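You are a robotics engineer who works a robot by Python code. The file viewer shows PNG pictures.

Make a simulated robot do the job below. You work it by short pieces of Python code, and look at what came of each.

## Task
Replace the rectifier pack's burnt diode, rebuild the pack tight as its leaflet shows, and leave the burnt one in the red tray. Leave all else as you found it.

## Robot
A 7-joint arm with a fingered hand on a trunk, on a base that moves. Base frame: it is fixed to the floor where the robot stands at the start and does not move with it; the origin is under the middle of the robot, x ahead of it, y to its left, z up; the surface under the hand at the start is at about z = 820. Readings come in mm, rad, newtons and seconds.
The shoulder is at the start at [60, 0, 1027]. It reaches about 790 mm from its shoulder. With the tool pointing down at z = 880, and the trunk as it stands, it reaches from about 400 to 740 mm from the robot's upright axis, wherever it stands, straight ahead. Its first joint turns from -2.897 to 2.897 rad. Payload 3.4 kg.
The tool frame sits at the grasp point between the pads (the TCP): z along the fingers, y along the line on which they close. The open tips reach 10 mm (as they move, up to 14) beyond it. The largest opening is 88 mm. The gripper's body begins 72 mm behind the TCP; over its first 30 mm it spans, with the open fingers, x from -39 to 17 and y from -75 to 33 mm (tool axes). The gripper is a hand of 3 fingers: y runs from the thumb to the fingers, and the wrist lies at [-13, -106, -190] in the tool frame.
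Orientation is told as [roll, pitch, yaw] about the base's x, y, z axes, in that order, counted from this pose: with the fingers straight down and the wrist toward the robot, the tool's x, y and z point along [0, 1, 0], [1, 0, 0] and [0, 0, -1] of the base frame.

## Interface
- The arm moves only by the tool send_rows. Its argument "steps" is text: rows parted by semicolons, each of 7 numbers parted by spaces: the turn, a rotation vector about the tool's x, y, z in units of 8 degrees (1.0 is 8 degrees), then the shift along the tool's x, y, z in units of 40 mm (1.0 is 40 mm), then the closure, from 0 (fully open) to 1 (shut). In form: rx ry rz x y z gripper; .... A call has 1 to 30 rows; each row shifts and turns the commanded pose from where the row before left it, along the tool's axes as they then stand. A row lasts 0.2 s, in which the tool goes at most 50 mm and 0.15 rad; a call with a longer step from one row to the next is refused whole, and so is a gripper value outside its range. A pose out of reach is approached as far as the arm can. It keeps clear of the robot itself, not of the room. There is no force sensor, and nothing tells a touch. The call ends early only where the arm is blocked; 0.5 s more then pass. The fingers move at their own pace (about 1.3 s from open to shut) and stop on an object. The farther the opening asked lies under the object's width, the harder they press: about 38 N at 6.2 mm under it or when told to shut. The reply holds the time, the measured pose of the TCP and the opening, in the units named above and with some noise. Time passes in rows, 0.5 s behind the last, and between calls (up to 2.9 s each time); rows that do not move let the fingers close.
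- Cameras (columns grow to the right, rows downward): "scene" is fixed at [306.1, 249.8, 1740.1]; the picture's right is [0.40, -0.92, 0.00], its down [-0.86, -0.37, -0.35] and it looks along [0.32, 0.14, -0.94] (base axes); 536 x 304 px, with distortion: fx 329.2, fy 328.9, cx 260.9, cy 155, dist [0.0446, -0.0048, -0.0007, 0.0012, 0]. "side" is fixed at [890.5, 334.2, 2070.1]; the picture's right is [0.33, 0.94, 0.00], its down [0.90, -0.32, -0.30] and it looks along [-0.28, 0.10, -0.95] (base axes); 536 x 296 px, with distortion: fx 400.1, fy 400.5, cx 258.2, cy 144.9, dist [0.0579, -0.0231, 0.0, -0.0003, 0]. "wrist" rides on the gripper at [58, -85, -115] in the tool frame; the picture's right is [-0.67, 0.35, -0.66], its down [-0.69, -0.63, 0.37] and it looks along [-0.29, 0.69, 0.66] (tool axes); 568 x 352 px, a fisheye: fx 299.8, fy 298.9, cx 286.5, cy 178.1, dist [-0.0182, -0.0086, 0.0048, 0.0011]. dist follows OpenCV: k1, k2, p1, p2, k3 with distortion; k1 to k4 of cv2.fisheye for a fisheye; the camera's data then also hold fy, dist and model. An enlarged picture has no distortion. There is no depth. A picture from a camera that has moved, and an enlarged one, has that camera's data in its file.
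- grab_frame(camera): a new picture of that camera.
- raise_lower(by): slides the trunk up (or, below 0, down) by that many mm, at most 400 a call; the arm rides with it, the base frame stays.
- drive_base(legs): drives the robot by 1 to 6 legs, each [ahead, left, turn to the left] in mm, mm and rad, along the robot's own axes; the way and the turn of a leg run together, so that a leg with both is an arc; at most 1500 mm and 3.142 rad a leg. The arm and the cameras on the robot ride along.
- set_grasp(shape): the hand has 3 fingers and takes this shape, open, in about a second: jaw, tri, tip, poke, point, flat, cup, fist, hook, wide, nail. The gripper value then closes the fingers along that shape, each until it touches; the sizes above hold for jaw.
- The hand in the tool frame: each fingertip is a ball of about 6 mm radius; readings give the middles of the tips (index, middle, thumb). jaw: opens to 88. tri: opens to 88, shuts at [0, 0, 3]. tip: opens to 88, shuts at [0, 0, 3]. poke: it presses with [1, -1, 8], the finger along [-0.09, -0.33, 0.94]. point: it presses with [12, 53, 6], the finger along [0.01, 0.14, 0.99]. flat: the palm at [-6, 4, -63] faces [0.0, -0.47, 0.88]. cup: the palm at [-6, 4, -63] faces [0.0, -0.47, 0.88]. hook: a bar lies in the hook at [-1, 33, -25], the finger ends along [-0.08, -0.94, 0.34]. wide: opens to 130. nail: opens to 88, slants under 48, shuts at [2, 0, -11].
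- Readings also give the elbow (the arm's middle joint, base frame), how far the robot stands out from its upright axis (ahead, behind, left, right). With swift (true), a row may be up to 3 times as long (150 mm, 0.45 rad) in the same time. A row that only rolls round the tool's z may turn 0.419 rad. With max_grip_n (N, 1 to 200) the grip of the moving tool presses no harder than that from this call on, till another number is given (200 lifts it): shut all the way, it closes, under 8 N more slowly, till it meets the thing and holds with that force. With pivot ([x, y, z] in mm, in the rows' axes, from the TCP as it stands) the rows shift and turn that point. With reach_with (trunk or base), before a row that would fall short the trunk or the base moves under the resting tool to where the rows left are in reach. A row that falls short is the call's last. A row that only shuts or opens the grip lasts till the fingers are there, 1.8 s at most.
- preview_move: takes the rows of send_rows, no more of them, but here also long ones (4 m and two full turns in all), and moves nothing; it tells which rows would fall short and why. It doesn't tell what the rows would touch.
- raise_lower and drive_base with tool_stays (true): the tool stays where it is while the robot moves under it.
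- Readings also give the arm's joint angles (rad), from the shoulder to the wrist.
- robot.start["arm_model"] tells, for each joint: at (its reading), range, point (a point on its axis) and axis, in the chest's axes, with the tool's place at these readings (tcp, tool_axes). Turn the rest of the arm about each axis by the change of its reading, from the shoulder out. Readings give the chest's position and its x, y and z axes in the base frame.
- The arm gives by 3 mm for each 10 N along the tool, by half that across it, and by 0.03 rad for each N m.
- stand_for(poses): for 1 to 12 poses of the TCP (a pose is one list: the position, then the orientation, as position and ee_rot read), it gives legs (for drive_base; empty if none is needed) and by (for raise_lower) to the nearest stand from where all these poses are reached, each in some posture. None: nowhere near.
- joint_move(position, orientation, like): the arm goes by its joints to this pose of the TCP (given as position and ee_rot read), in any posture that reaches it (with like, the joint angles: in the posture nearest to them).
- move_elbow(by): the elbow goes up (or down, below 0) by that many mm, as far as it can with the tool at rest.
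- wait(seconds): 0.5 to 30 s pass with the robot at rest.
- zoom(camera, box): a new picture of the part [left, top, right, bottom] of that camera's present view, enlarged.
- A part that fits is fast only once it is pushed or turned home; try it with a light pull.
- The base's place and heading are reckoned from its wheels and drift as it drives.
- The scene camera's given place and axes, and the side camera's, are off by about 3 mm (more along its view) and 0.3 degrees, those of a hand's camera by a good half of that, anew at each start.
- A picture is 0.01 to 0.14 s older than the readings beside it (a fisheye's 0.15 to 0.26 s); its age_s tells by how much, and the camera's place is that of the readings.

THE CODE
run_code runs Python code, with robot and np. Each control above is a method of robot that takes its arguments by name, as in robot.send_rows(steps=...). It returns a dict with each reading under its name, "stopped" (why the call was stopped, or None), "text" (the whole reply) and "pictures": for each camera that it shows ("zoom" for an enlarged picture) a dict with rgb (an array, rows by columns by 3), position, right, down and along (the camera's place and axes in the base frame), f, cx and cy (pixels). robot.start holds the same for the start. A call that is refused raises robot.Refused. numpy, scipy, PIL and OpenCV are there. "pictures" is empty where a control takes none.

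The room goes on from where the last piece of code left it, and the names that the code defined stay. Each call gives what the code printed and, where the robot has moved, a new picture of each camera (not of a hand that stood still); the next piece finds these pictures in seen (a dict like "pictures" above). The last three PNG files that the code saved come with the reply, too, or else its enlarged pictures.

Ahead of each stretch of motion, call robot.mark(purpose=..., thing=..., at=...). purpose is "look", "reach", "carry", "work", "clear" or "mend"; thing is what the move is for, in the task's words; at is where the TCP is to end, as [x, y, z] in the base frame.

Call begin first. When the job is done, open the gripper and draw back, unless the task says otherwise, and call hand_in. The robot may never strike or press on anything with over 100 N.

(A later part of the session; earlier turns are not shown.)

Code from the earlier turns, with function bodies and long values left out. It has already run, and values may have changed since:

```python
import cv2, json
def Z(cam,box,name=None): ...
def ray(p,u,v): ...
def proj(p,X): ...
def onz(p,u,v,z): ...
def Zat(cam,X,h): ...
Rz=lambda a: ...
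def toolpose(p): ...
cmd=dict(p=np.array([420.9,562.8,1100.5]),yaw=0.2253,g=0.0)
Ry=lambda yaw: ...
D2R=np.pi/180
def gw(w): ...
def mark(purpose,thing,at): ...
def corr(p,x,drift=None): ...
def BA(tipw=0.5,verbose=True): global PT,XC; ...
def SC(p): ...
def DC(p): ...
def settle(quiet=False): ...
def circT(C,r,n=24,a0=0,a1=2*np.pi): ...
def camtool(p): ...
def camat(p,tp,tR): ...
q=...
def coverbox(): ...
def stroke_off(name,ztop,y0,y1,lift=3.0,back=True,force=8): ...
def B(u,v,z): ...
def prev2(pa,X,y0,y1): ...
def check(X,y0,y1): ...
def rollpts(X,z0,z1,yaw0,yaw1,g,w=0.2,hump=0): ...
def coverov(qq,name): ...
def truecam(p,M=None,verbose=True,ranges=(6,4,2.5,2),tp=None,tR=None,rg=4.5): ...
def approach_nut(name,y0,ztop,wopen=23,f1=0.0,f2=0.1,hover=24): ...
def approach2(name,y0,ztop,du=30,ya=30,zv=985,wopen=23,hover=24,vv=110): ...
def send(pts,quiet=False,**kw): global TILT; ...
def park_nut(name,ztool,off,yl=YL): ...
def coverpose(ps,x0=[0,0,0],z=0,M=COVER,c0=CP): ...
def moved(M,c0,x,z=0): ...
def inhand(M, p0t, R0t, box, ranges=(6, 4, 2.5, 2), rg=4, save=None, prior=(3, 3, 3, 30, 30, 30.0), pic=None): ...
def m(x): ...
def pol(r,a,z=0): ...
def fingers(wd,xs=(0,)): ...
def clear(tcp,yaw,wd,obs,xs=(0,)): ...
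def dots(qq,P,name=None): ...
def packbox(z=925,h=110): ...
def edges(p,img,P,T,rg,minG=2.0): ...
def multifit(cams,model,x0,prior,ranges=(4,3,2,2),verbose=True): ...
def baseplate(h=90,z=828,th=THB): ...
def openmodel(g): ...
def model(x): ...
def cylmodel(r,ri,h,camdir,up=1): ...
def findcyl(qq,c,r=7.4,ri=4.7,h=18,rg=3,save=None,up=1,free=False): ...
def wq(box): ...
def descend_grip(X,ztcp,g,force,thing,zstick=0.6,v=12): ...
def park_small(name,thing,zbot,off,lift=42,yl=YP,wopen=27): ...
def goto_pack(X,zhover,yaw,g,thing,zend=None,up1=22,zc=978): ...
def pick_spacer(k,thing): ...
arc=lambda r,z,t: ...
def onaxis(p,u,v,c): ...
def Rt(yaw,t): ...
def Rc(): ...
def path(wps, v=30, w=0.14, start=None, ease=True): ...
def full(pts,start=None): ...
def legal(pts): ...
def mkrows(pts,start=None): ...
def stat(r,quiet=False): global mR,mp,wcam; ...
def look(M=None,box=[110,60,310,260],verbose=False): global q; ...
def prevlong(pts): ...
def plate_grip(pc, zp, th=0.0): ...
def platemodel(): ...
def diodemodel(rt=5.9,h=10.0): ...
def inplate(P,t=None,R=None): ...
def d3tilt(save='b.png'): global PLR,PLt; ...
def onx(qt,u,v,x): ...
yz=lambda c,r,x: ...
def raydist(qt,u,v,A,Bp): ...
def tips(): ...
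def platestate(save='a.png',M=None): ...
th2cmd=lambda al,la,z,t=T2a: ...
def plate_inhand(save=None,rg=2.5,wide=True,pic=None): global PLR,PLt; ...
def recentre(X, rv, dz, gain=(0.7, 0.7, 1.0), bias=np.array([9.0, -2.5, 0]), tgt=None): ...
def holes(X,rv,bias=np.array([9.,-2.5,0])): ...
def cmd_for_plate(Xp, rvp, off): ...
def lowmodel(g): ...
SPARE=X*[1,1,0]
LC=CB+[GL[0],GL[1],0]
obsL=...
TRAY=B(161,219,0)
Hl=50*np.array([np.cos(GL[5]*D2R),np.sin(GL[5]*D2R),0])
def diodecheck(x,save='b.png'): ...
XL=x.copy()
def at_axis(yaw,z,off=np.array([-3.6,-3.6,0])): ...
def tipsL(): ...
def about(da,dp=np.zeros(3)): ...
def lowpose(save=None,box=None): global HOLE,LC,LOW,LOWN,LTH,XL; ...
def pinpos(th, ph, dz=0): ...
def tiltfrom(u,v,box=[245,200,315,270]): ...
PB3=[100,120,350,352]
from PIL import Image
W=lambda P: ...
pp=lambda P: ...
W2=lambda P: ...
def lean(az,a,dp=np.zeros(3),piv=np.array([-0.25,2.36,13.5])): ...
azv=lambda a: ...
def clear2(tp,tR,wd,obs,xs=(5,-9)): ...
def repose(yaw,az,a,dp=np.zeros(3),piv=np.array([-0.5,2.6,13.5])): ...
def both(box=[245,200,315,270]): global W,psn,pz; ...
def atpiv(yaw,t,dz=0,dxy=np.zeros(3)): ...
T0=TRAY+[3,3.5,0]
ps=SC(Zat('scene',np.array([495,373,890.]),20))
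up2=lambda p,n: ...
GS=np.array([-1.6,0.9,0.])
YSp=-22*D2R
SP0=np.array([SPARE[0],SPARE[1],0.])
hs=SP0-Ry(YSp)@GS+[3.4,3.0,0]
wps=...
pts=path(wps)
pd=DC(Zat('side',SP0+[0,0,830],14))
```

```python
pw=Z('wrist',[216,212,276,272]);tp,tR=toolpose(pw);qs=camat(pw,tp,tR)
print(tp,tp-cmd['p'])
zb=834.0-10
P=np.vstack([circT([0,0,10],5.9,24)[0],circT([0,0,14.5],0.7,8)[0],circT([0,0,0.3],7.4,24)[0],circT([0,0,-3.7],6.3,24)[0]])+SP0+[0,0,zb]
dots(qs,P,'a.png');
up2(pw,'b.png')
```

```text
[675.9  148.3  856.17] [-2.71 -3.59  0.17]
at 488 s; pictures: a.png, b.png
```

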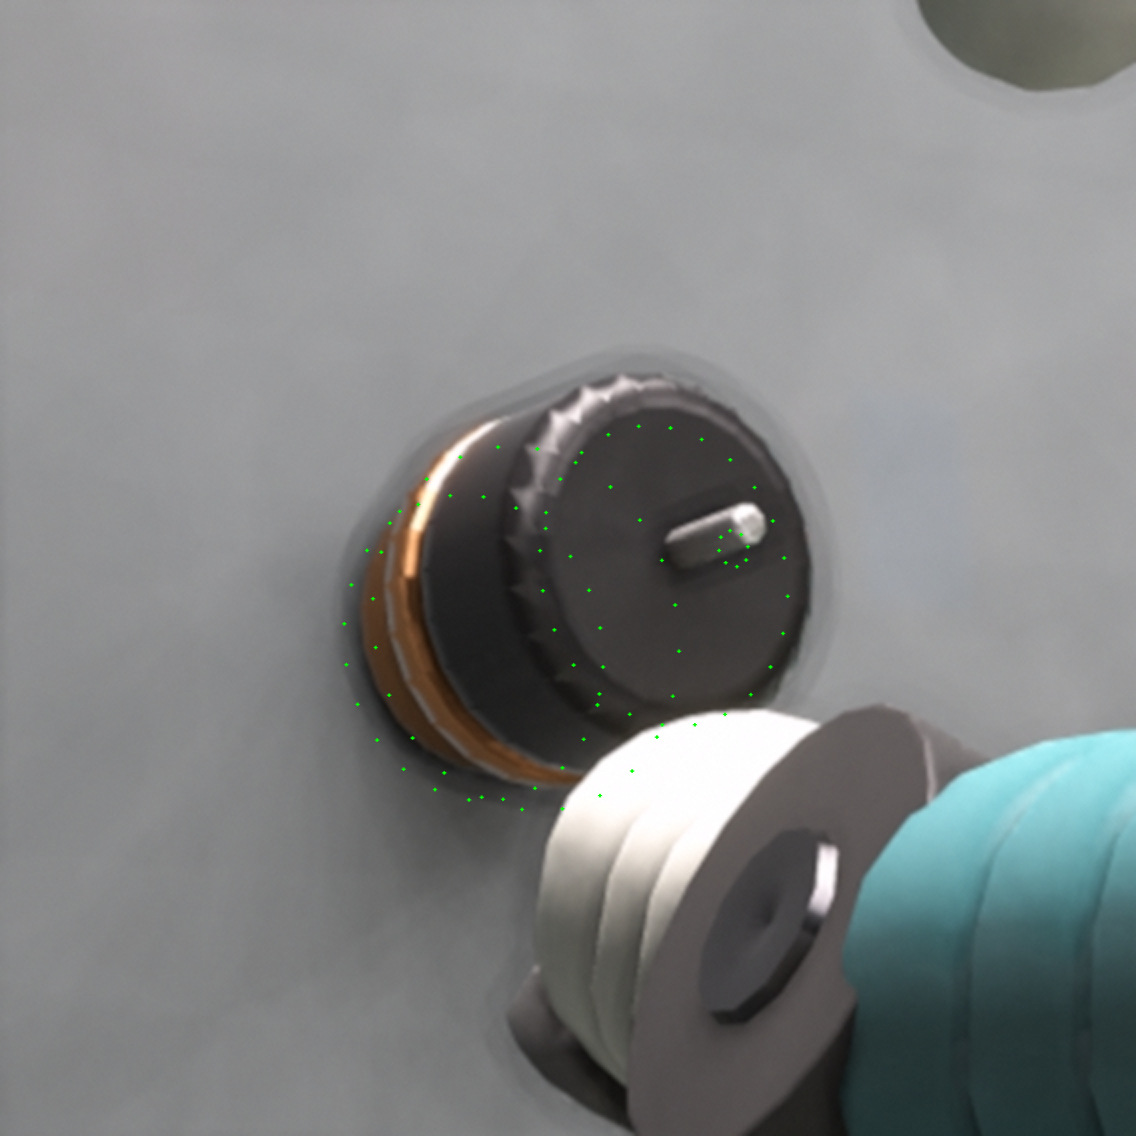

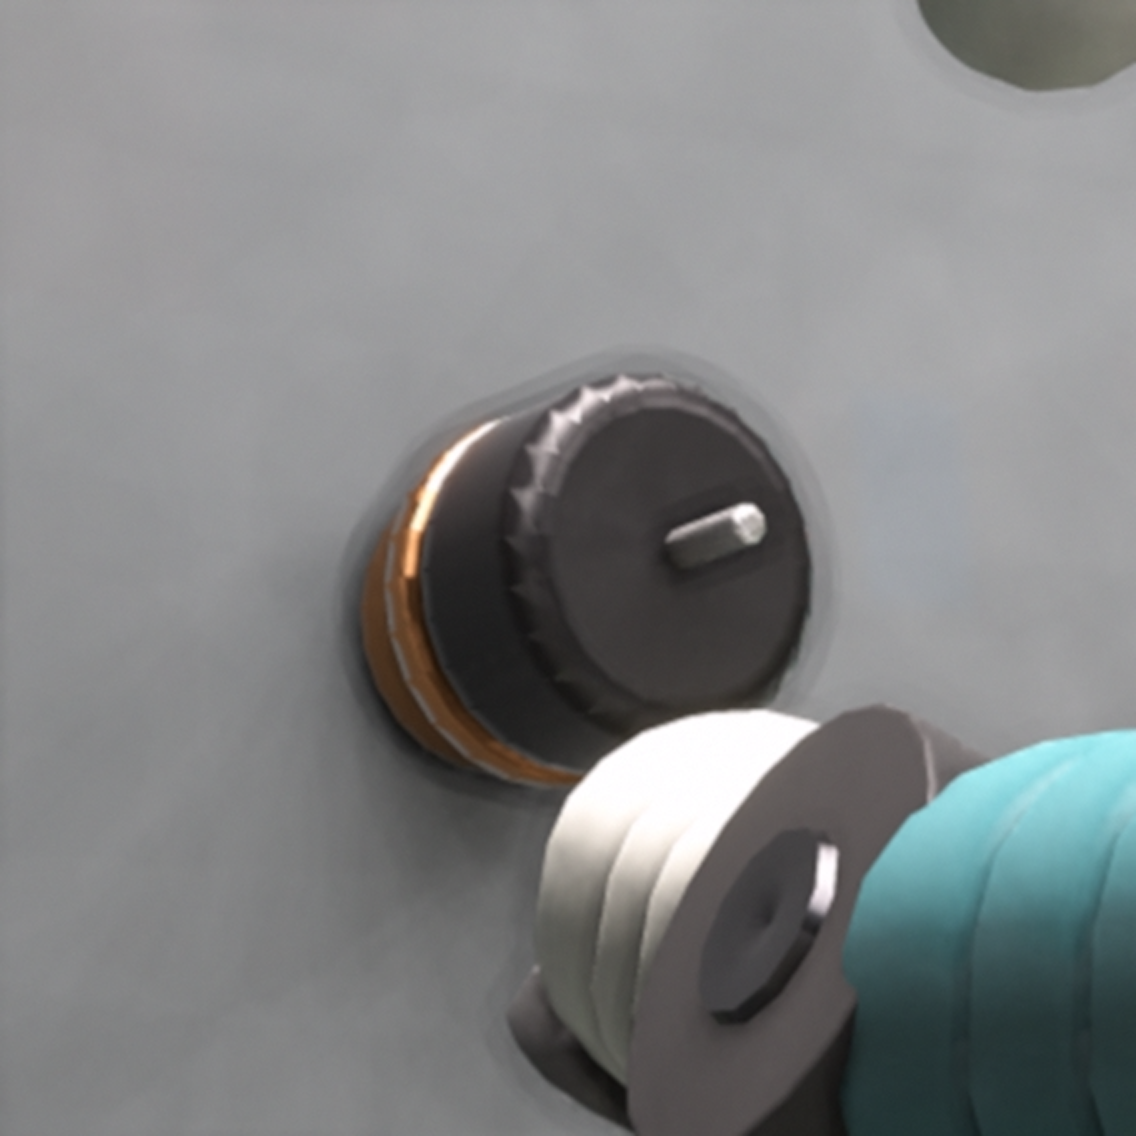

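```python
qs=camat(pw,tp+[0,0,0.4],tR)
X=onz(qs,(748+.5)/2-.5,(523+.5)/2-.5,838.5);print(X, tR.T@(X-qs['tp']))
want=X*[1,1,0]-Ry(YSp)@GS
d=(want-qs['tp'])*[1,1,0];print(d)
pg=cmd['p']+d;pg[2]=835.3-1.3
mark('reach','spare diode',pg)
send(path([(pg+[0,0,9],None,None),(pg,None,None,5)],v=9));
pw=Z('wrist',[236,202,306,272]);tp,tR=toolpose(pw);up2(pw,'a.png')
```

```text
[676.8  146.27 838.5 ] [-1.6   1.6  18.07]
[ 0.66 -0.22 -0.  ]
t 489.8 cmd [679.27 151.67 834.  ] -22.0 [0. 0.] err [-4.22 -2.57  1.3 ] mrad [ 3.6 -1.7 -1.1] w 28.7 [[5.8, 21.2, 4.4], [-8.7, 20.5, 4.0], [-0.1, -21.1, 1.9]] q [ 0.9   0.9   0.64  1.43 -1.21  0.5   0.96] trunk 90.0
at 490 s; pictures: scene, wrist, side, a.png
```

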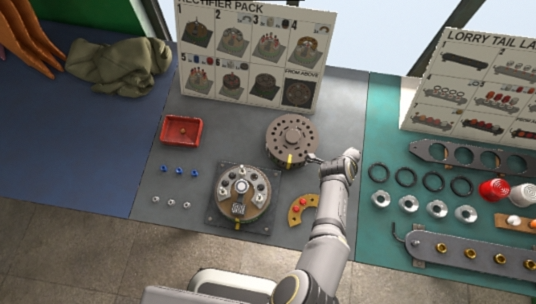

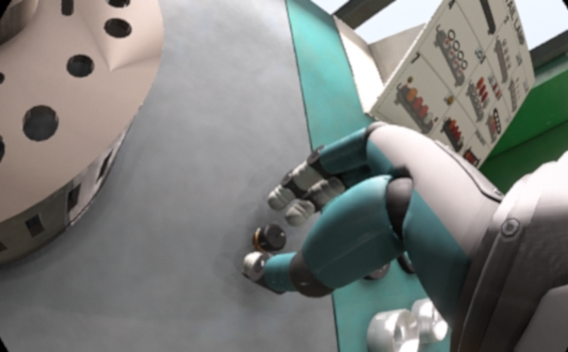

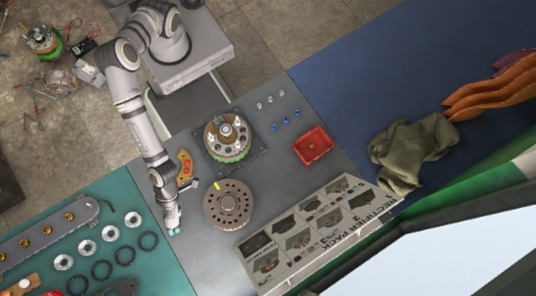

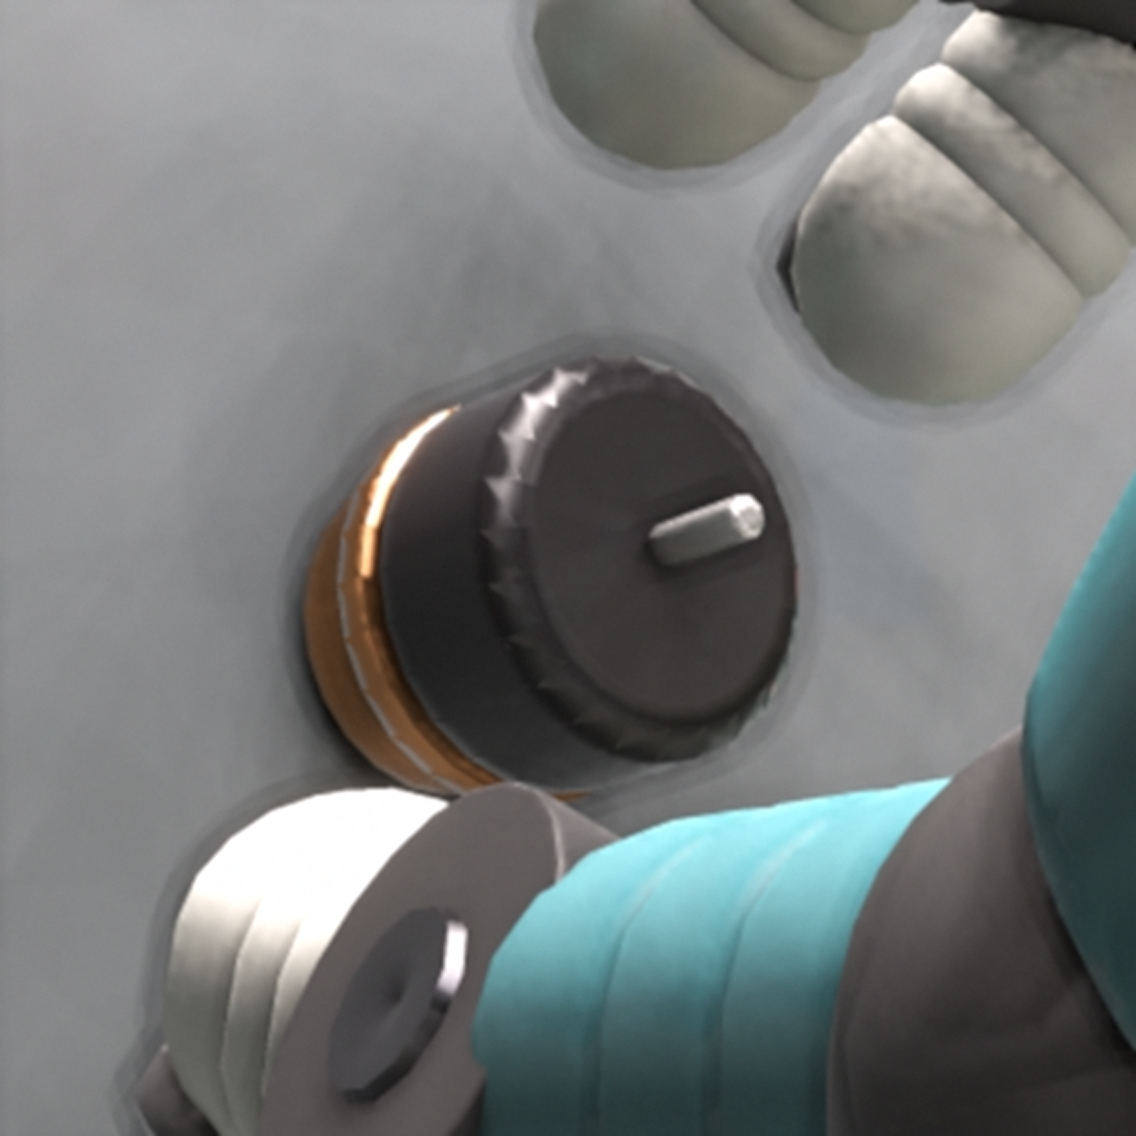

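```python
qs=camat(pw,tp,tR)
X=onz(qs,(746+.5)/2-.5,(517+.5)/2-.5,838.5);print(X, tR.T@(X-tp))
C0=X*[1,1,0]+[0,0,824.0]
camaz=np.arctan2(*(qs['position']-C0)[[1,0]])
def dmodel(par,camaz):
    rt,rf,zf,rs,zs,rk,zk=par
    parts=[circT([0,0,10],rt,24),circT([0,0,14.5],0.75,8),circT([0,0,zf],rf,14,camaz-1.1,camaz+1.1),circT([0,0,zs],rs,10,camaz-0.8,camaz+0.8),circT([0,0,zk],rk,12,camaz+np.pi-1.2,camaz+np.pi+1.2)]
    return np.vstack([p[0] for p in parts]),np.vstack([p[1] for p in parts])
par=[5.9,7.4,-0.1,6.3,-3.7,7.0,8.6]
M=dmodel(par,camaz);dots(qs,M[0]+C0,'a.png')
```

```text
[674.37 146.05 838.5 ] [-3.07  0.52 -3.21]
at 490 s; pictures: a.png
```

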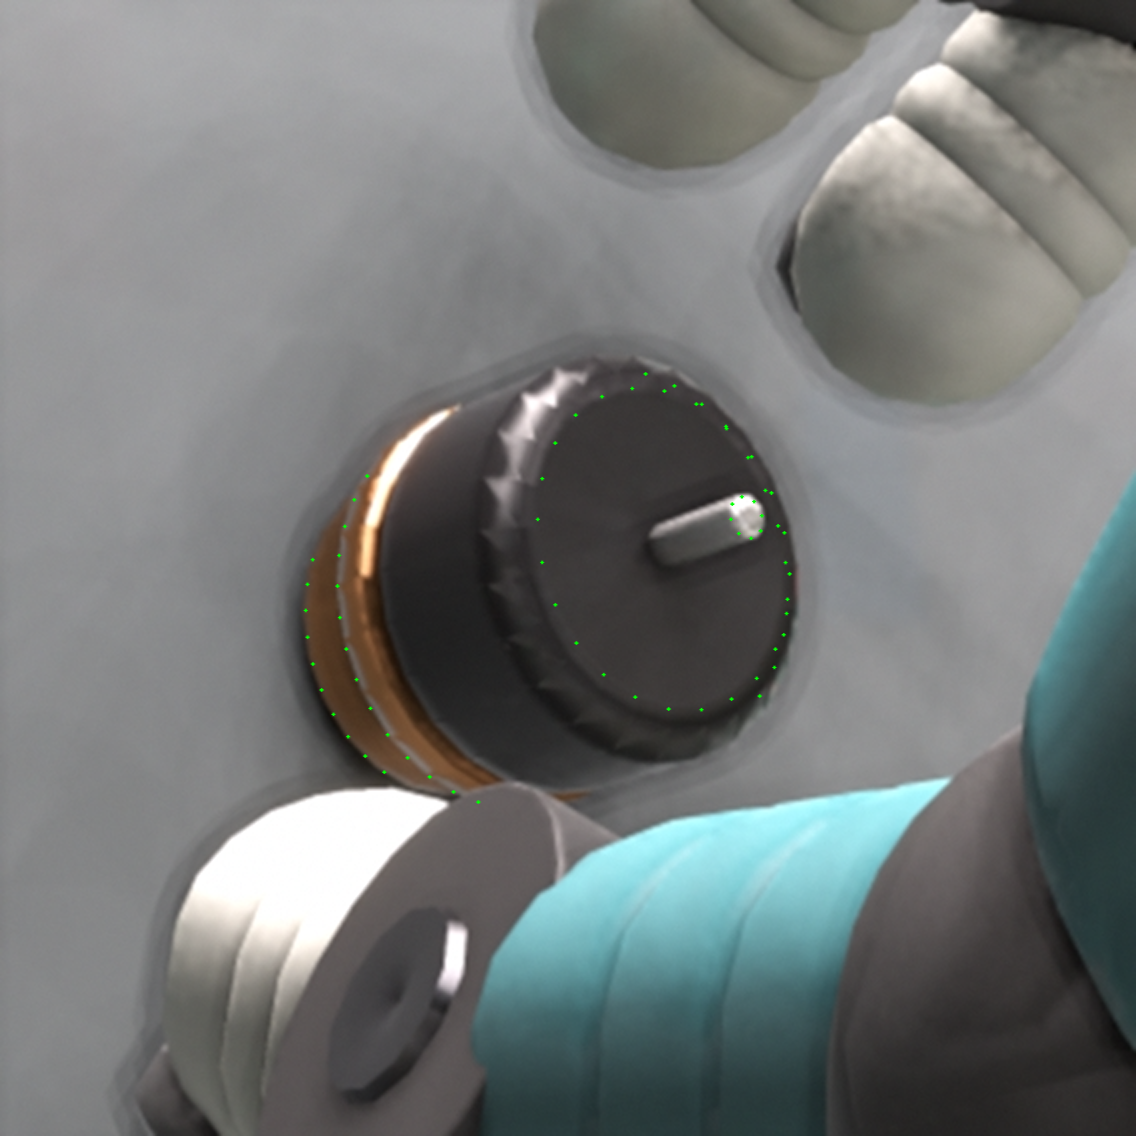

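```python
pg=cmd['p']+Ry(YSp)@np.array([-1.5,-0.2,0])
mark('reach','spare diode',pg)
send([(pg,YSp,gw(26)),(pg,YSp,gw(22)),(pg,YSp,gw(3))],max_grip_n=10)
pw=Z('wrist',[236,202,306,272]);tp,tR=toolpose(pw);up2(pw,'a.png')
```

```text
t 491.6 cmd [678.53 150.36 834.  ] -22.0 [0. 0.] err [-3.35 -3.01  0.52] mrad [ 1.5 -0.8 -3.2] w 10.0 [[4.7, 10.2, 3.4], [-10.1, 9.9, 2.9], [0.3, -10.4, 2.2]] q [ 0.91  0.9   0.64  1.43 -1.21  0.49  0.96] trunk 90.0
at 492 s; pictures: scene, wrist, side, a.png
```

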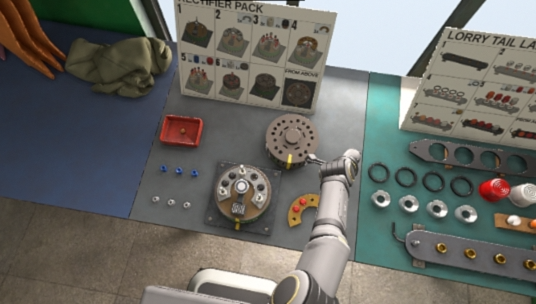

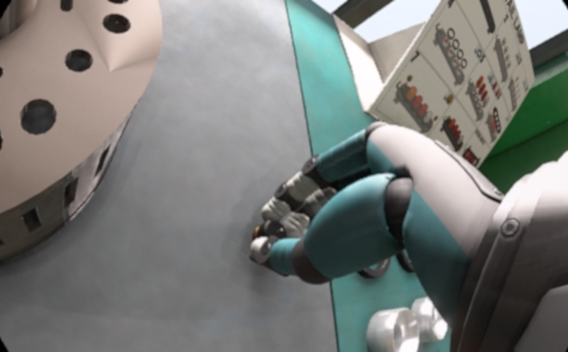

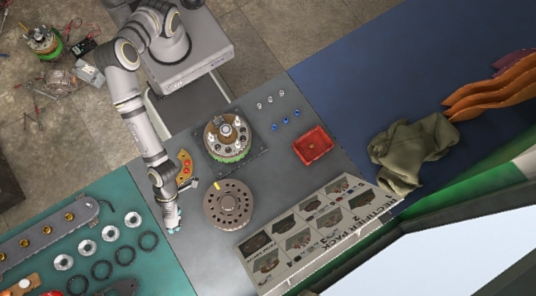

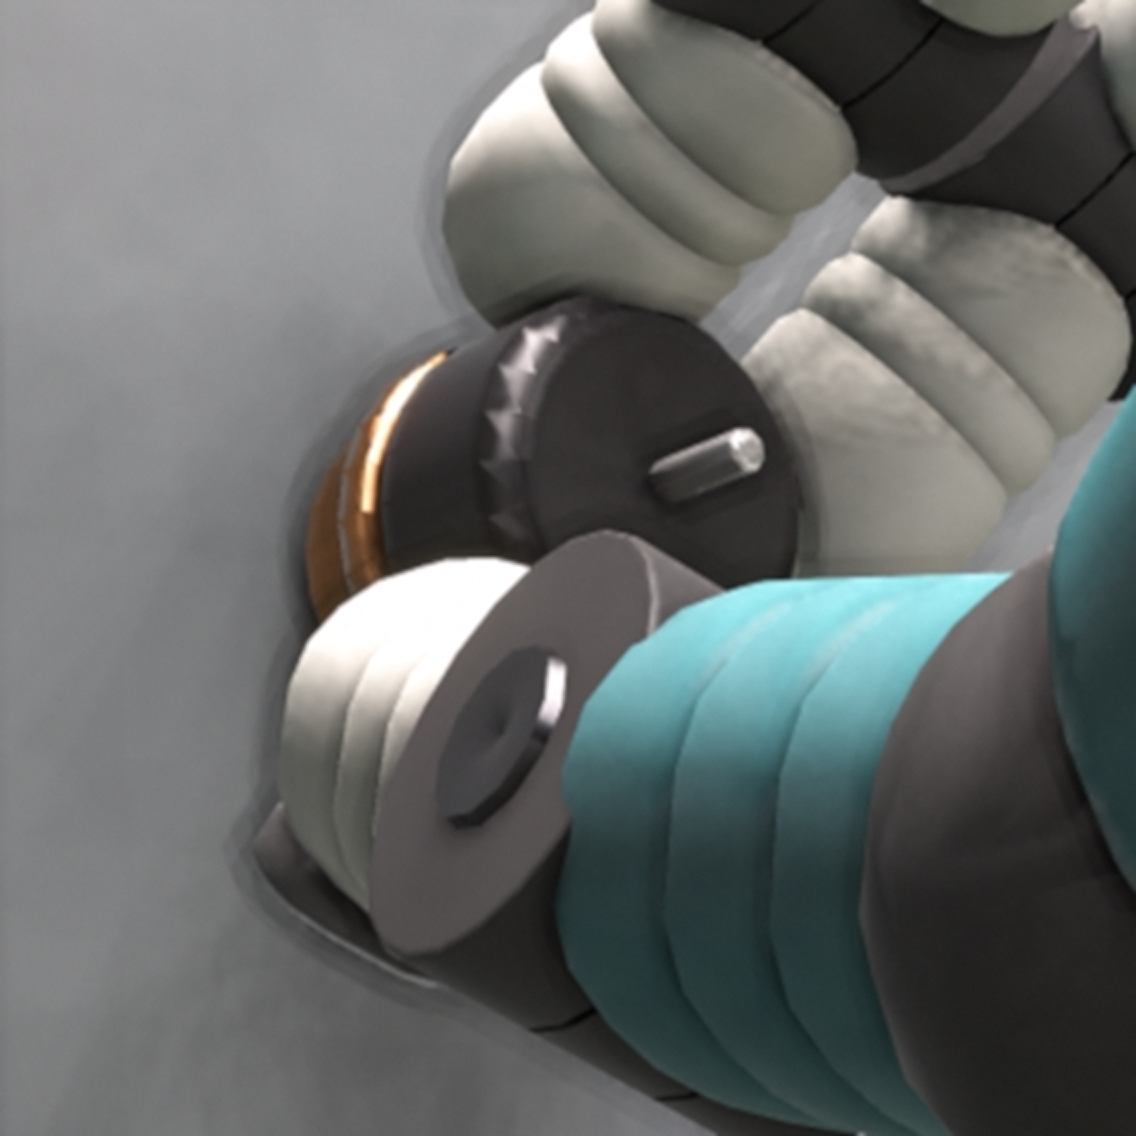

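```python
def diode_inhand(z0,x0=None,save='a.png',zs=0.3):
    pw=Z('wrist',[236,202,306,272]);qt=camtool(pw)
    # diode frame: z up = -tool z ; x = tool x ; y = -tool y
    F=np.diag([1.,-1,-1]);c=F@qt['position'];caz=np.arctan2(c[1],c[0])
    parts=[circT([0,0,10],6.0,12,caz-1.0,caz+0.5),circT([0,0,14.5],0.75,10),circT([0,0,10.],0.8,6,caz-1.2,caz+1.2),circT([0,0,-0.1],7.35,10,caz-0.7,caz+0.1),circT([0,0,-3.7],6.35,8,caz-0.55,caz+0.15),circT([0,0,8.9],7.05,12,caz+np.pi-0.3,caz+np.pi+1.2)]
    return pw,qt,parts,F
pw,qt,parts,F=diode_inhand(11)
o,d=ray(qt,(744+.5)/2-.5,(451+.5)/2-.5);Xp=o+d*(11.0-14.5-o[2])/d[2];print(Xp)
P=np.vstack([p[0] for p in parts])@F.T+Xp+[0,0,14.5];dots(qt,P,'a.png')
H_=np.array([531.17,361.36,0])
for yw in (-60,-55,-50,-45,-40,20,25,30,35,40,45):
    tp_=H_-Ry(yw*D2R)@np.array([-1.7,1.2,0])+[0,0,901]
    print(yw,clear2(tp_,Ry(yw*D2R),10,obsL),clear2(tp_,Ry(yw*D2R),20,obsL))
```

```text
[-1.69  2.39 -3.5 ]
-60 {'bearing': 9.4, 'studM': -1.6, 'whiteM': -0.8, 'd4': 10.1} {'bearing': 9.0, 'studM': -0.7, 'whiteM': -3.1, 'd4': 10.0}
-55 {'bearing': 6.8, 'studM': 0.9, 'whiteM': 0.5, 'd4': 11.1} {'bearing': 6.0, 'studM': 2.1, 'whiteM': -1.3, 'd4': 11.5}
-50 {'bearing': 4.3, 'studM': 3.5, 'whiteM': 1.9, 'd4': 12.2} {'bearing': 3.0, 'studM': 4.8, 'whiteM': 0.7, 'd4': 12.9}
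-45 {'bearing': 1.9, 'studM': 6.0, 'whiteM': 3.4, 'd4': 13.3} {'bearing': 0.1, 'studM': 7.5, 'whiteM': 2.7, 'd4': 14.4}
-40 {'bearing': -0.4, 'studM': 8.5, 'whiteM': 5.1, 'd4': 14.2} {'bearing': -2.8, 'studM': 10.0, 'whiteM': 4.8}
20 {'bearing': 0.5, 'studM': 14.4, 'whiteM': 8.8, 'd4': 11.0} {'bearing': -1.1, 'whiteM': 9.6, 'd4': 9.3, 'pin4': 14.3}
25 {'bearing': 2.9, 'studM': 13.1, 'whiteM': 7.5, 'd4': 9.8, 'pin4': 14.0} {'bearing': 1.8, 'studM': 13.8, 'whiteM': 8.2, 'd4': 7.6, 'pin4': 12.3}
30 {'bearing': 5.3, 'studM': 11.6, 'whiteM': 6.0, 'd4': 8.6, 'pin4': 12.5} {'bearing': 4.8, 'studM': 12.3, 'whiteM': 6.7, 'd4': 6.0, 'pin4': 10.4}
35 {'bearing': 7.9, 'studM': 10.0, 'whiteM': 4.4, 'd4': 7.6, 'pin4': 11.1} {'bearing': 7.8, 'studM': 10.6, 'studR': 14.8, 'whiteM': 5.0, 'd4': 4.6, 'pin4': 8.6}
40 {'bearing': 10.4, 'studM': 8.2, 'whiteM': 3.0, 'd4': 6.6, 'pin4': 9.9} {'bearing': 10.8, 'studM': 8.7, 'studR': 14.6, 'whiteM': 3.1, 'd4': 3.3, 'pin4': 6.9}
45 {'bearing': 13.0, 'studM': 6.2, 'whiteM': 1.6, 'd4': 5.9, 'pin4': 8.9} {'bearing': 13.8, 'studM': 6.7, 'whiteM': 1.1, 'd4': 2.3, 'pin4': 5.5}
at 492 s; pictures: a.png
```

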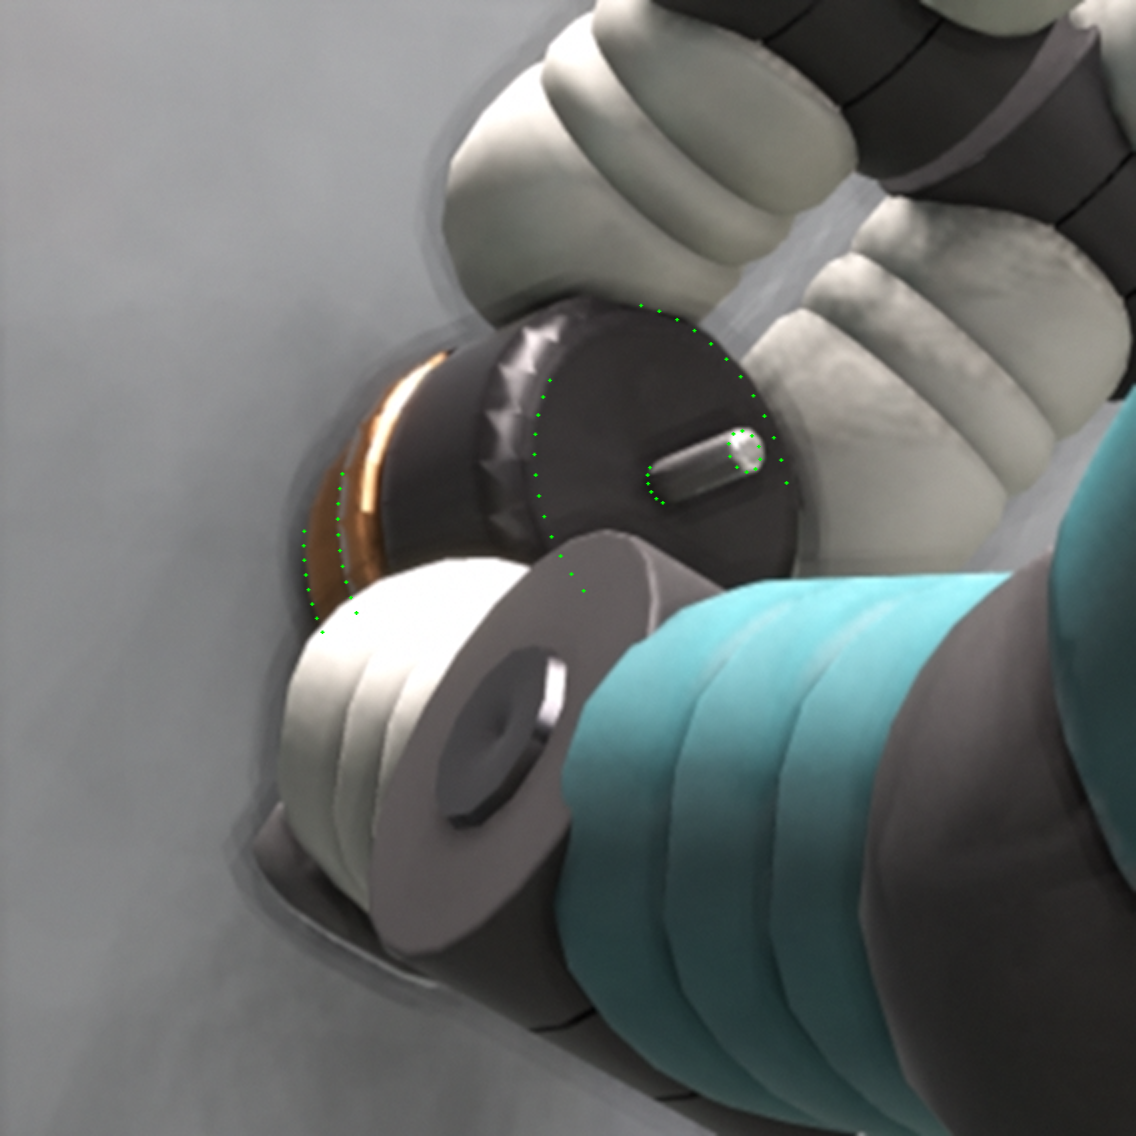

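```python
YI=-47*D2R;GD2=np.array([-1.69,2.39,0])
hv=H_-Ry(YI)@GD2+[3.2,3.2,0]
wps=[(cmd['p']+[0,0,25],None,None,12),(np.array([660,185,925.]),-26*D2R,None,32),(np.array([580,310,980.]),-42*D2R,None,40),(hv+[6,-6,972],YI,None,28),(hv+[2.5,-2.5,940],None,None,16),(hv+[0.5,-0.5,920],None,None,11),(hv+[0,0,911.5],None,None,7)]
pts=path(wps);print(len(pts),prevlong(pts))
mark('carry','spare diode',hv+[0,0,900])
send(pts,max_grip_n=10);settle()
x=lowpose(box=PB3)
pw,qt,parts,F=diode_inhand(11)
dots(qt,np.vstack([p[0] for p in parts])@F.T+Xp+[0,0,14.5],'b.png');both()
```

```text
17 every row is in reach
t 495.6 cmd [533.98 367.46 911.5 ] -47.0 [0. 0.] err [-2.11 -2.68  1.54] mrad [ 4.3 -4.3  2.3] w 9.9 [[4.6, 9.9, 3.1], [-9.0, 9.1, 2.6], [-0.3, -10.6, 2.0]] q [ 0.55  0.36  0.8   1.97 -1.1   1.01  1.92] trunk 90.0
t 496.1 cmd [533.98 367.46 911.5 ] -47.0 [0. 0.] err [-2.38 -2.39  1.45] mrad [ 4.2 -4.2  2.7] w 9.9 [[4.6, 9.9, 3.1], [-9.0, 9.1, 2.6], [-0.3, -10.6, 2.0]] q [ 0.55  0.36  0.8   1.97 -1.1   1.01  1.92] trunk 90.0
true-cmd [-3.38 -2.39  1.75] mrad [ 0.4 -0.1 -0. ] n 109
plate [-0.34  0.38 -0.17  0.41 -6.65 -3.94] 141
hole [531.21 360.81 890.18] in tool [-2.47  3.54 23.06]
scene top [476.2 231.1] dx [ 3.4 -7.3] dy [-7.6 -3.2] dz [-0.2 -2.3] d4 [625.2 467.3]
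wrist top [428.8 555.7] dx [ -6.  -25.9] dy [-19.9   3.3] dz [16.5 -6.1] d4 [1047.1  938.6]
at 496 s; pictures: scene, wrist, side, b.png, a.png
```

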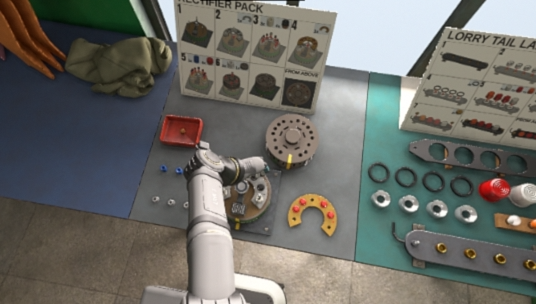

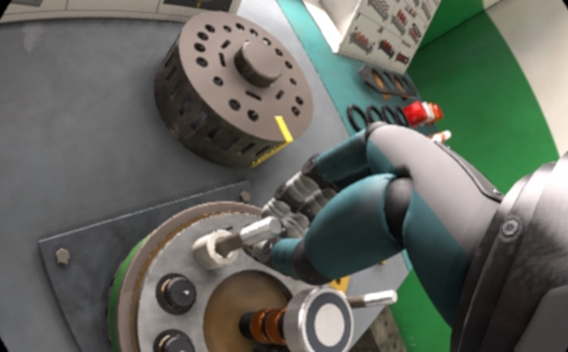

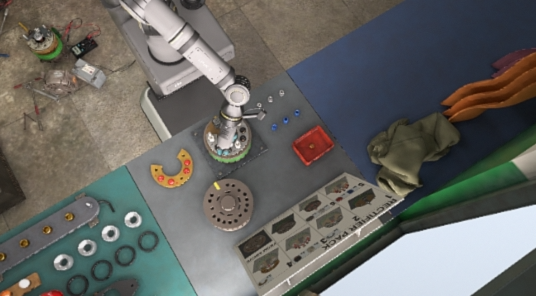

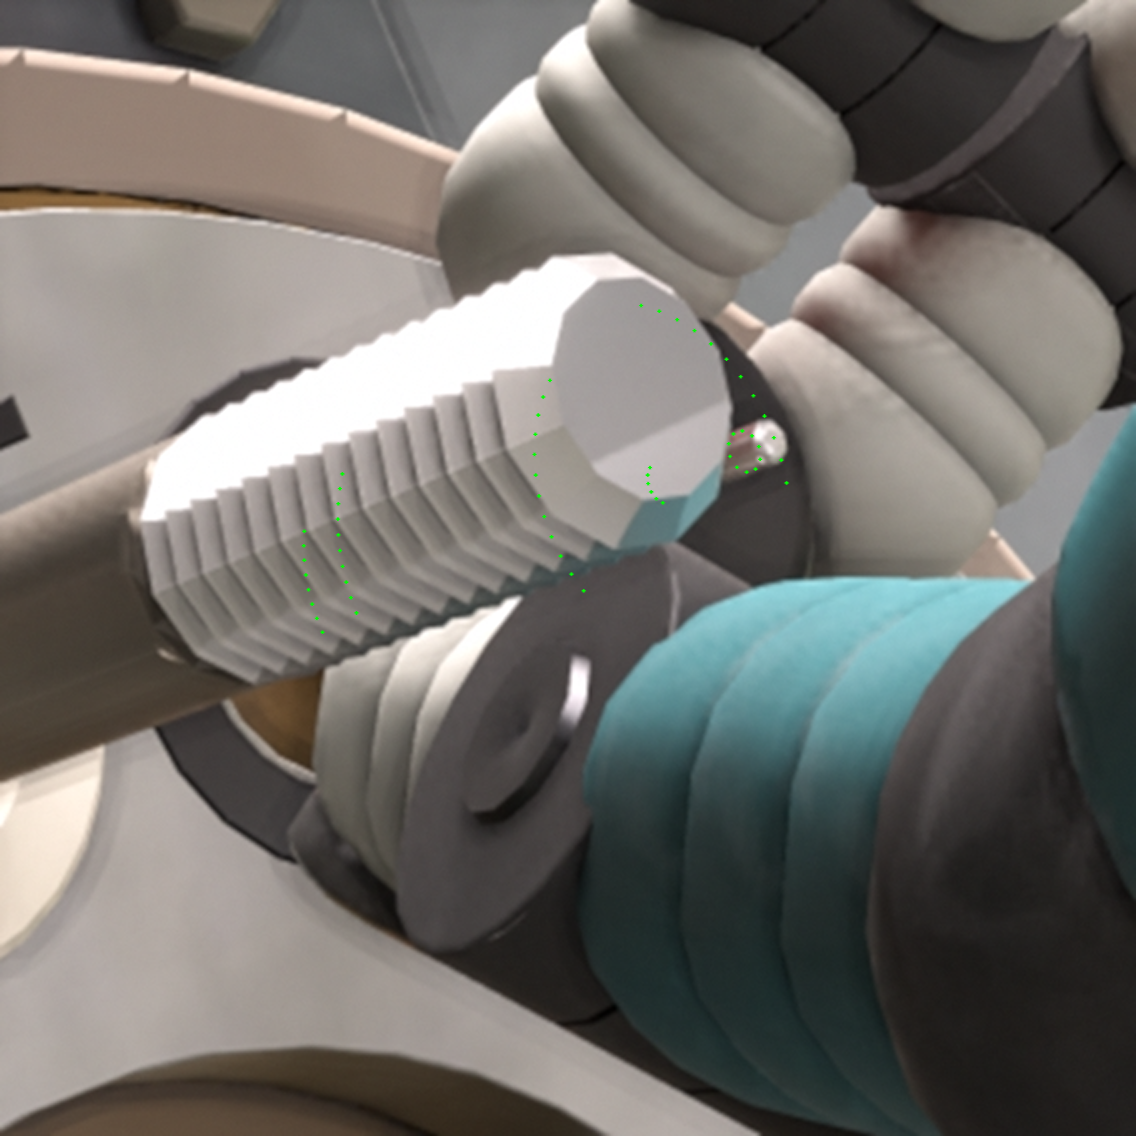

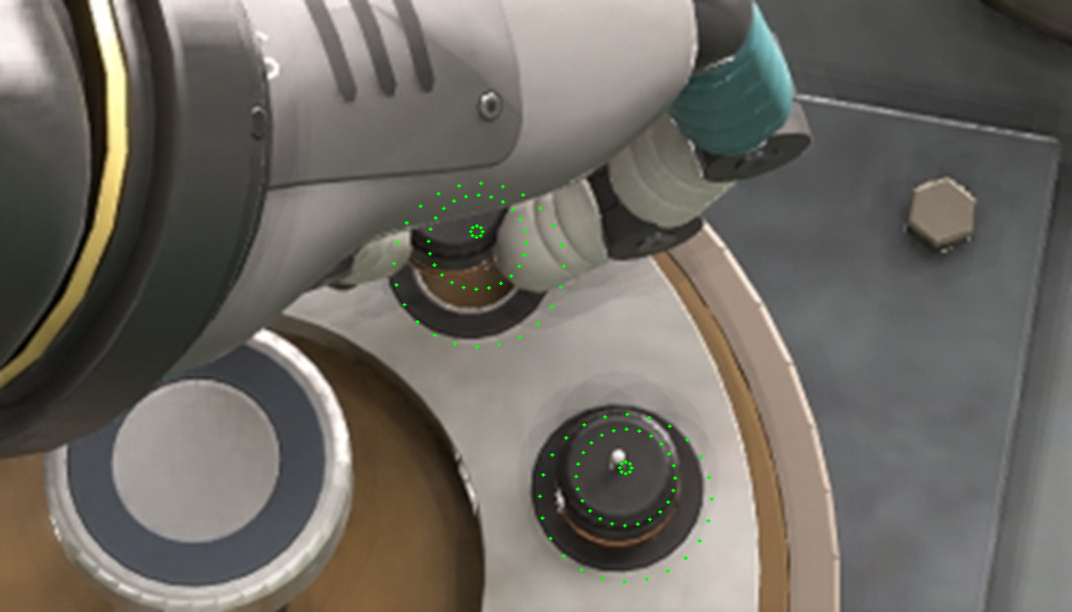

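```python
print(XC)
for i in range(3):
    z_=Zat('scene',np.array([525,355,900.]),14);print({k:(np.round(v,5).tolist() if k!='rgb' else v.shape) for k,v in z_.items() if not isinstance(v,str)}, z_['position'][0])
    print(((proj(SC(z_),np.array([[511.68,332.7,904.5]]))+0.5)*2-0.5))
print(((proj(psn,np.array([[511.68,332.7,904.5]]))+0.5)*2-0.5), psn['position'], W(np.array([[0,0,14.5]])), XL, LC, Hl)
```

```text
[-2.33 -0.19 -0.17 -0.49 -0.08 -0.64  5.31 -0.82  7.56  0.4   0.81 -1.44
 -0.22  0.33  2.93 -4.03 -1.11  0.28 -1.93  0.4  -3.22]
{'position': [306.1, 249.8, 1740.1], 'right': [0.3965, -0.918, 0.0], 'down': [-0.8615, -0.3721, -0.3455], 'along': [0.3172, 0.137, -0.9384], 'f': 3596.2, 'cx': 310.7, 'cy': -109.2, 'age_s': 0.1, 'rgb': (306, 536, 3)} 306.1
[[627.56 465.75]]
{'position': [306.1, 249.8, 1740.1], 'right': [0.3965, -0.918, 0.0], 'down': [-0.8615, -0.3721, -0.3455], 'along': [0.3172, 0.137, -0.9384], 'f': 3596.2, 'cx': 310.7, 'cy': -109.2, 'age_s': 0.1, 'rgb': (306, 536, 3)} 306.1
[[627.56 465.75]]
{'position': [306.1, 249.8, 1740.1], 'right': [0.3965, -0.918, 0.0], 'down': [-0.8615, -0.3721, -0.3455], 'along': [0.3172, 0.137, -0.9384], 'f': 3596.2, 'cx': 310.7, 'cy': -109.2, 'age_s': 0.1, 'rgb': (306, 536, 3)} 306.1
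[[627.56 465.75]]
[[627.56 465.75]] [ 309.7   247.84 1733.29] [[531.11 360.8  904.68]] [-0.34  0.38 -0.17  0.41 -6.65 -3.94] [482.96 373.95   0.  ] [ 48.29 -12.95   0.  ]
at 496 s; pictures: 1252_zoom.png, 1253_zoom.png, 1254_zoom.png
```

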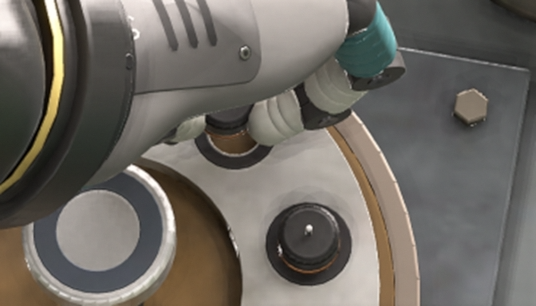

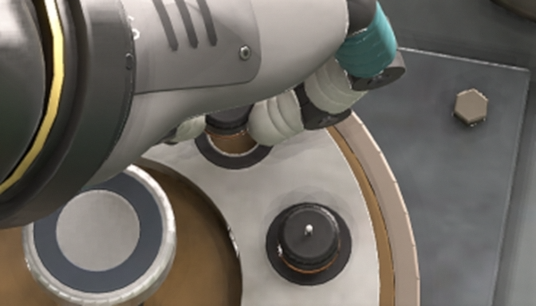

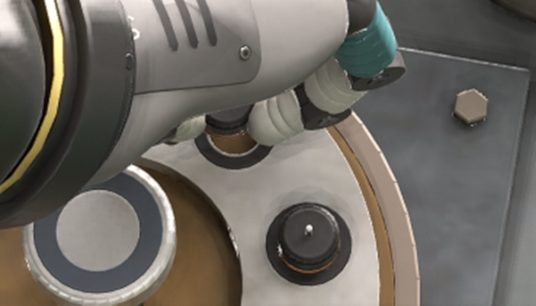

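```python
import types,dis
z_=Zat('scene',np.array([525,355,900.]),14)
pos0=corr(z_,XC[6:12])['position'];Rd=Rz(XC[20]/1000)
rhs=ps['position']-Rd@pos0-np.array([XC[18],XC[19],0])
c=np.linalg.solve((np.eye(3)-Rd)[:2,:2],rhs[:2]);print(c)
C0=np.array([c[0],c[1],0.])
def gl(co):
    s={i.argval for i in dis.get_instructions(co) if i.opname=='LOAD_GLOBAL'}
    for k in co.co_consts:
        if isinstance(k,types.CodeType): s|=gl(k)
    return s
used={}
for k,v in list(globals().items()):
    if isinstance(v,types.FunctionType) and v.__globals__ is globals():
        for n in gl(v.__code__):
            if n in globals() and not callable(globals()[n]) and not isinstance(globals()[n],types.ModuleType): used.setdefault(n,[]).append(k)
print(used)
both()
```

```text
[482.4 375. ]
{'robot': ['Z', 'prev_roll', 'Zat', 'send', 'stat', 'mark', 'settle', 'preview', 'coverbox', '_send', 'packbox', 'd3tilt'], 'Xc': ['m'], 'Rw': ['m'], 'COVT': ['m'], 'JA': ['fk'], 'q0': ['fk'], 'JP': ['fk'], 'T0': ['fk'], 'R0m': ['fk'], 'RB': ['Rof', 'rpyof', 'Ry'], 'cur_p': ['prev_roll'], 'cur_R': ['prev_roll'], 'CAM': ['Zat', 'fish2pin'], 'EZ': ['Rz', 'ball', 'pinpos'], 'LOG': ['keep', 'stat', 'rec'], 'cmd': ['Rc', 'mkrows', 'path', 'send', 'stat', 'err', 'look', 'rec', 'backswing', 'nutlook', 'stroke_off', 'approach_nut', 'check', 'legal', '_send', 'park_nut', 'approach2', 'descend_grip', 'park_small', 'goto_pack', 'full', 'recentre', 'cmd_for_plate', 'about', 'fn', 'lean', 'repose'], 'CAL': ['addcal', 'Trep'], 'TILT': ['mkrows'], 'wcam': ['stat'], 'mp': ['stat', 'err', 'park_nut', 'park_small', 'd3tilt'], 'D2R': ['stat', 'findnut', 'nutlook', 'park_nut', 'approach2', 'pol', 'openmodel', 'f', 'plate_grip', 'platemodel', 'plate_inhand', 'lowmodel', 'about', 'fn', 'lean', 'azv', 'repose', 'both', 'atpiv'],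 'mR': ['stat', 'd3tilt'], 'Rl': ['W2'], 'H2': ['W2'], 'XL': ['W2', 'W', 'both'], 'ZL': ['W2', 'lowpose', 'W', 'diodecheck', 'tipsL', 'pinpos', 'both'], 'LC': ['W2', 'lowpose', 'W', 'diodecheck', 'tipsL', 'both'], 'OBS': ['addobs', 'BA'], 'C0': ['corr'], 'PT': ['BA', 'nutlook', 'stroke_off', 'approach_nut', 'coverov', 'approach2'], 'TIPOBS': ['BA'], 'XC': ['BA', 'WC', 'SC', 'DC'], 'G': ['tcp_for', 'stroke_off'], 'q': ['showgrip', 'tips', 'look', 'rec', 'nutlook', 'wq', 'descend_grip', 'pick_spacer', 'd3tilt', 'platestate', 'recentre', 'lowpose', 'tipsL'], 'last': ['showgrip', 'tips', 'tipsL'], 'COVER': ['truecam'], 'l2': ['tips', 'th2cmd'], 'PC': ['tips', 'th2cmd', 'd3tilt', 'platestate'], 'e2': ['tips', 'th2cmd'], 'ZP': ['tips', 'th2cmd', 'd3tilt', 'platestate', 'holes'], 'pz': ['pp', 'both'], 'TCAM': ['camtool', 'camat', 'findnut', 'axis_z'], 'VIEWS': ['rec'], 'OT': ['offy'], 'OY': ['offy'], 'W9': ['bore'], 'CP': ['coverbox', 'coverov', 'pol'], 'COVSH': ['nutlook'], 'NB': ['nutlook', 'park_nut', 'park_small', 'pick_spacer'], 'GN': ['stroke_off', 'prev2', 'check'], 'PITCH': ['stroke_off'], 'THING': ['stroke_off', 'park_nut'], 'V': ['B', 'approach2'], 'C2': ['B', 'approach2'], 'U': ['B', 'approach2'], 'hs': ['coverov'], 'PARK': ['park_nut', 'park_small'], 'PK': ['park_nut', 'park_small'], 'ZT': ['park_nut', 'park_small'], 'CB': ['packbox', 'baseplate', 'openmodel', 'f', 'recentre', 'holes', 'lowmodel', 'lowpose', 'diodecheck'], 'STUD': ['openmodel', 'pick_spacer', 'f', 'holes', 'diodecheck'], 'THB': ['openmodel', 'f'], 'HV1': ['model'], 'OFF': ['goto_pack'], 'OPEN': ['pick_spacer'], 'YS': ['pick_spacer'], 'HB': ['pick_spacer'], 'c': ['arc'], 'GO': ['plate_grip', 'platemodel'], 'PSI': ['plate_grip'], 'TP': ['plate_grip'], 'PLM': ['plate_inhand'], 'PLt': ['plate_inhand', 'inplate',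 'd3tilt', 'platestate', 'cmd_for_plate'], 'PLR': ['plate_inhand', 'inplate', 'd3tilt', 'platestate', 'cmd_for_plate'], 'PBOX': ['plate_inhand'], 'THM2': ['th2cmd'], 'off': ['th2cmd'], 'PS2': ['th2cmd'], 'dl': ['d3tilt'], 'FIXM': ['d3tilt', 'platestate', 'lowpose'], 'LBOX': ['lowpose'], 'LOWM': ['lowpose'], 'Hl': ['lowpose', 'W', 'diodecheck', 'both'], 'LOWN': ['lowpose'], 'GL': ['lowpose'], 'LOW': ['lowpose'], 'AX': ['at_axis'], 'GD': ['at_axis'], 'PSb': ['tipsL'], 'HOLE': ['tipsL', 'pinpos'], 'PIV': ['about', 'fn'], 'eb': ['pinpos'], 'lb': ['pinpos'], 'psn': ['both'], 'PIVD': ['atpiv'], 'XD': ['atpiv']}
scene top [474.  223.8] dx [ 3.4 -7.3] dy [-7.6 -3.2] dz [-0.2 -2.4] d4 [622.9 459.8]
wrist top [428.8 555.7] dx [ -6.  -25.9] dy [-19.9   3.3] dz [16.5 -6.1] d4 [1047.1  938.6]
at 496 s; pictures: a.png
```

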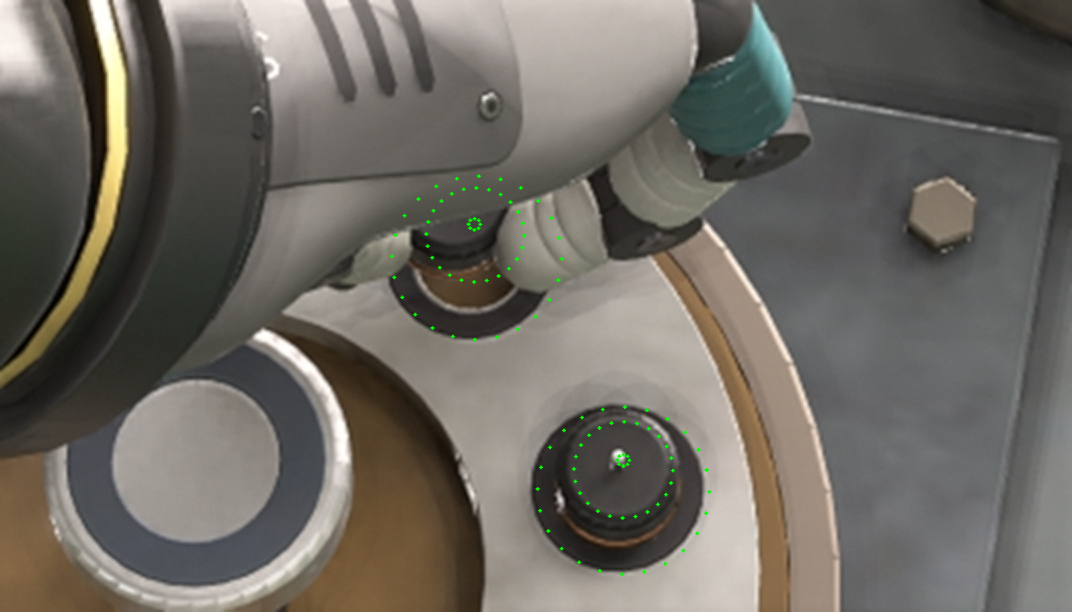

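```python
T0=np.array(robot.start['arm_model']['tcp'],float) if np.ndim(robot.start['arm_model'].get('tcp',0)) else None
def avgzoom(cam,X,h,n=4):
    L_=[Zat(cam,X,h) for _ in range(n)];o=dict(L_[0]);o['rgb']=np.mean([l['rgb'].astype(float) for l in L_],0).round().astype(np.uint8);return o
def crop(p,X,h,k):
    u,v=proj(p,np.atleast_2d(X))[0];u0,v0=int(u-h),int(v-h);u0=max(u0,0);v0=max(v0,0)
    o=dict(p);o['rgb']=cv2.resize(np.ascontiguousarray(p['rgb'][v0:v0+2*h,u0:u0+2*h]),None,fx=k,fy=k,interpolation=cv2.INTER_CUBIC)
    o['f']=p['f']*k;o['cx']=(p['cx']-u0+0.5)*k-0.5;o['cy']=(p['cy']-v0+0.5)*k-0.5;return o
psn=SC(avgzoom('scene',np.array([525,355,900.]),14))
pc_=crop(psn,np.array([531.1,361.3,896]),56,5)
Dt=q['tp']+q['tR']@np.array([-1.69,2.39,11.0]);print(Dt)
saz=np.arctan2(*(psn['position']-Dt)[[1,0]])
Pd=np.vstack([circT([0,0,10],6.0,24)[0],circT([0,0,-0.1],7.35,14,saz-1.2,saz+1.2)[0],circT([0,0,-3.7],6.35,10,saz-0.9,saz+0.9)[0]])+Dt
Ph=np.vstack([circT([531.15,361.35,890.3],10.35,24)[0],circT([531.15,361.35,890.2],7.0,24)[0]])
dots(pc_,np.vstack([Pd,Ph]),'a.png');up2(pc_,'b.png')
```

```text
[530.99 362.18 902.24]
at 496 s; pictures: a.png, b.png
```

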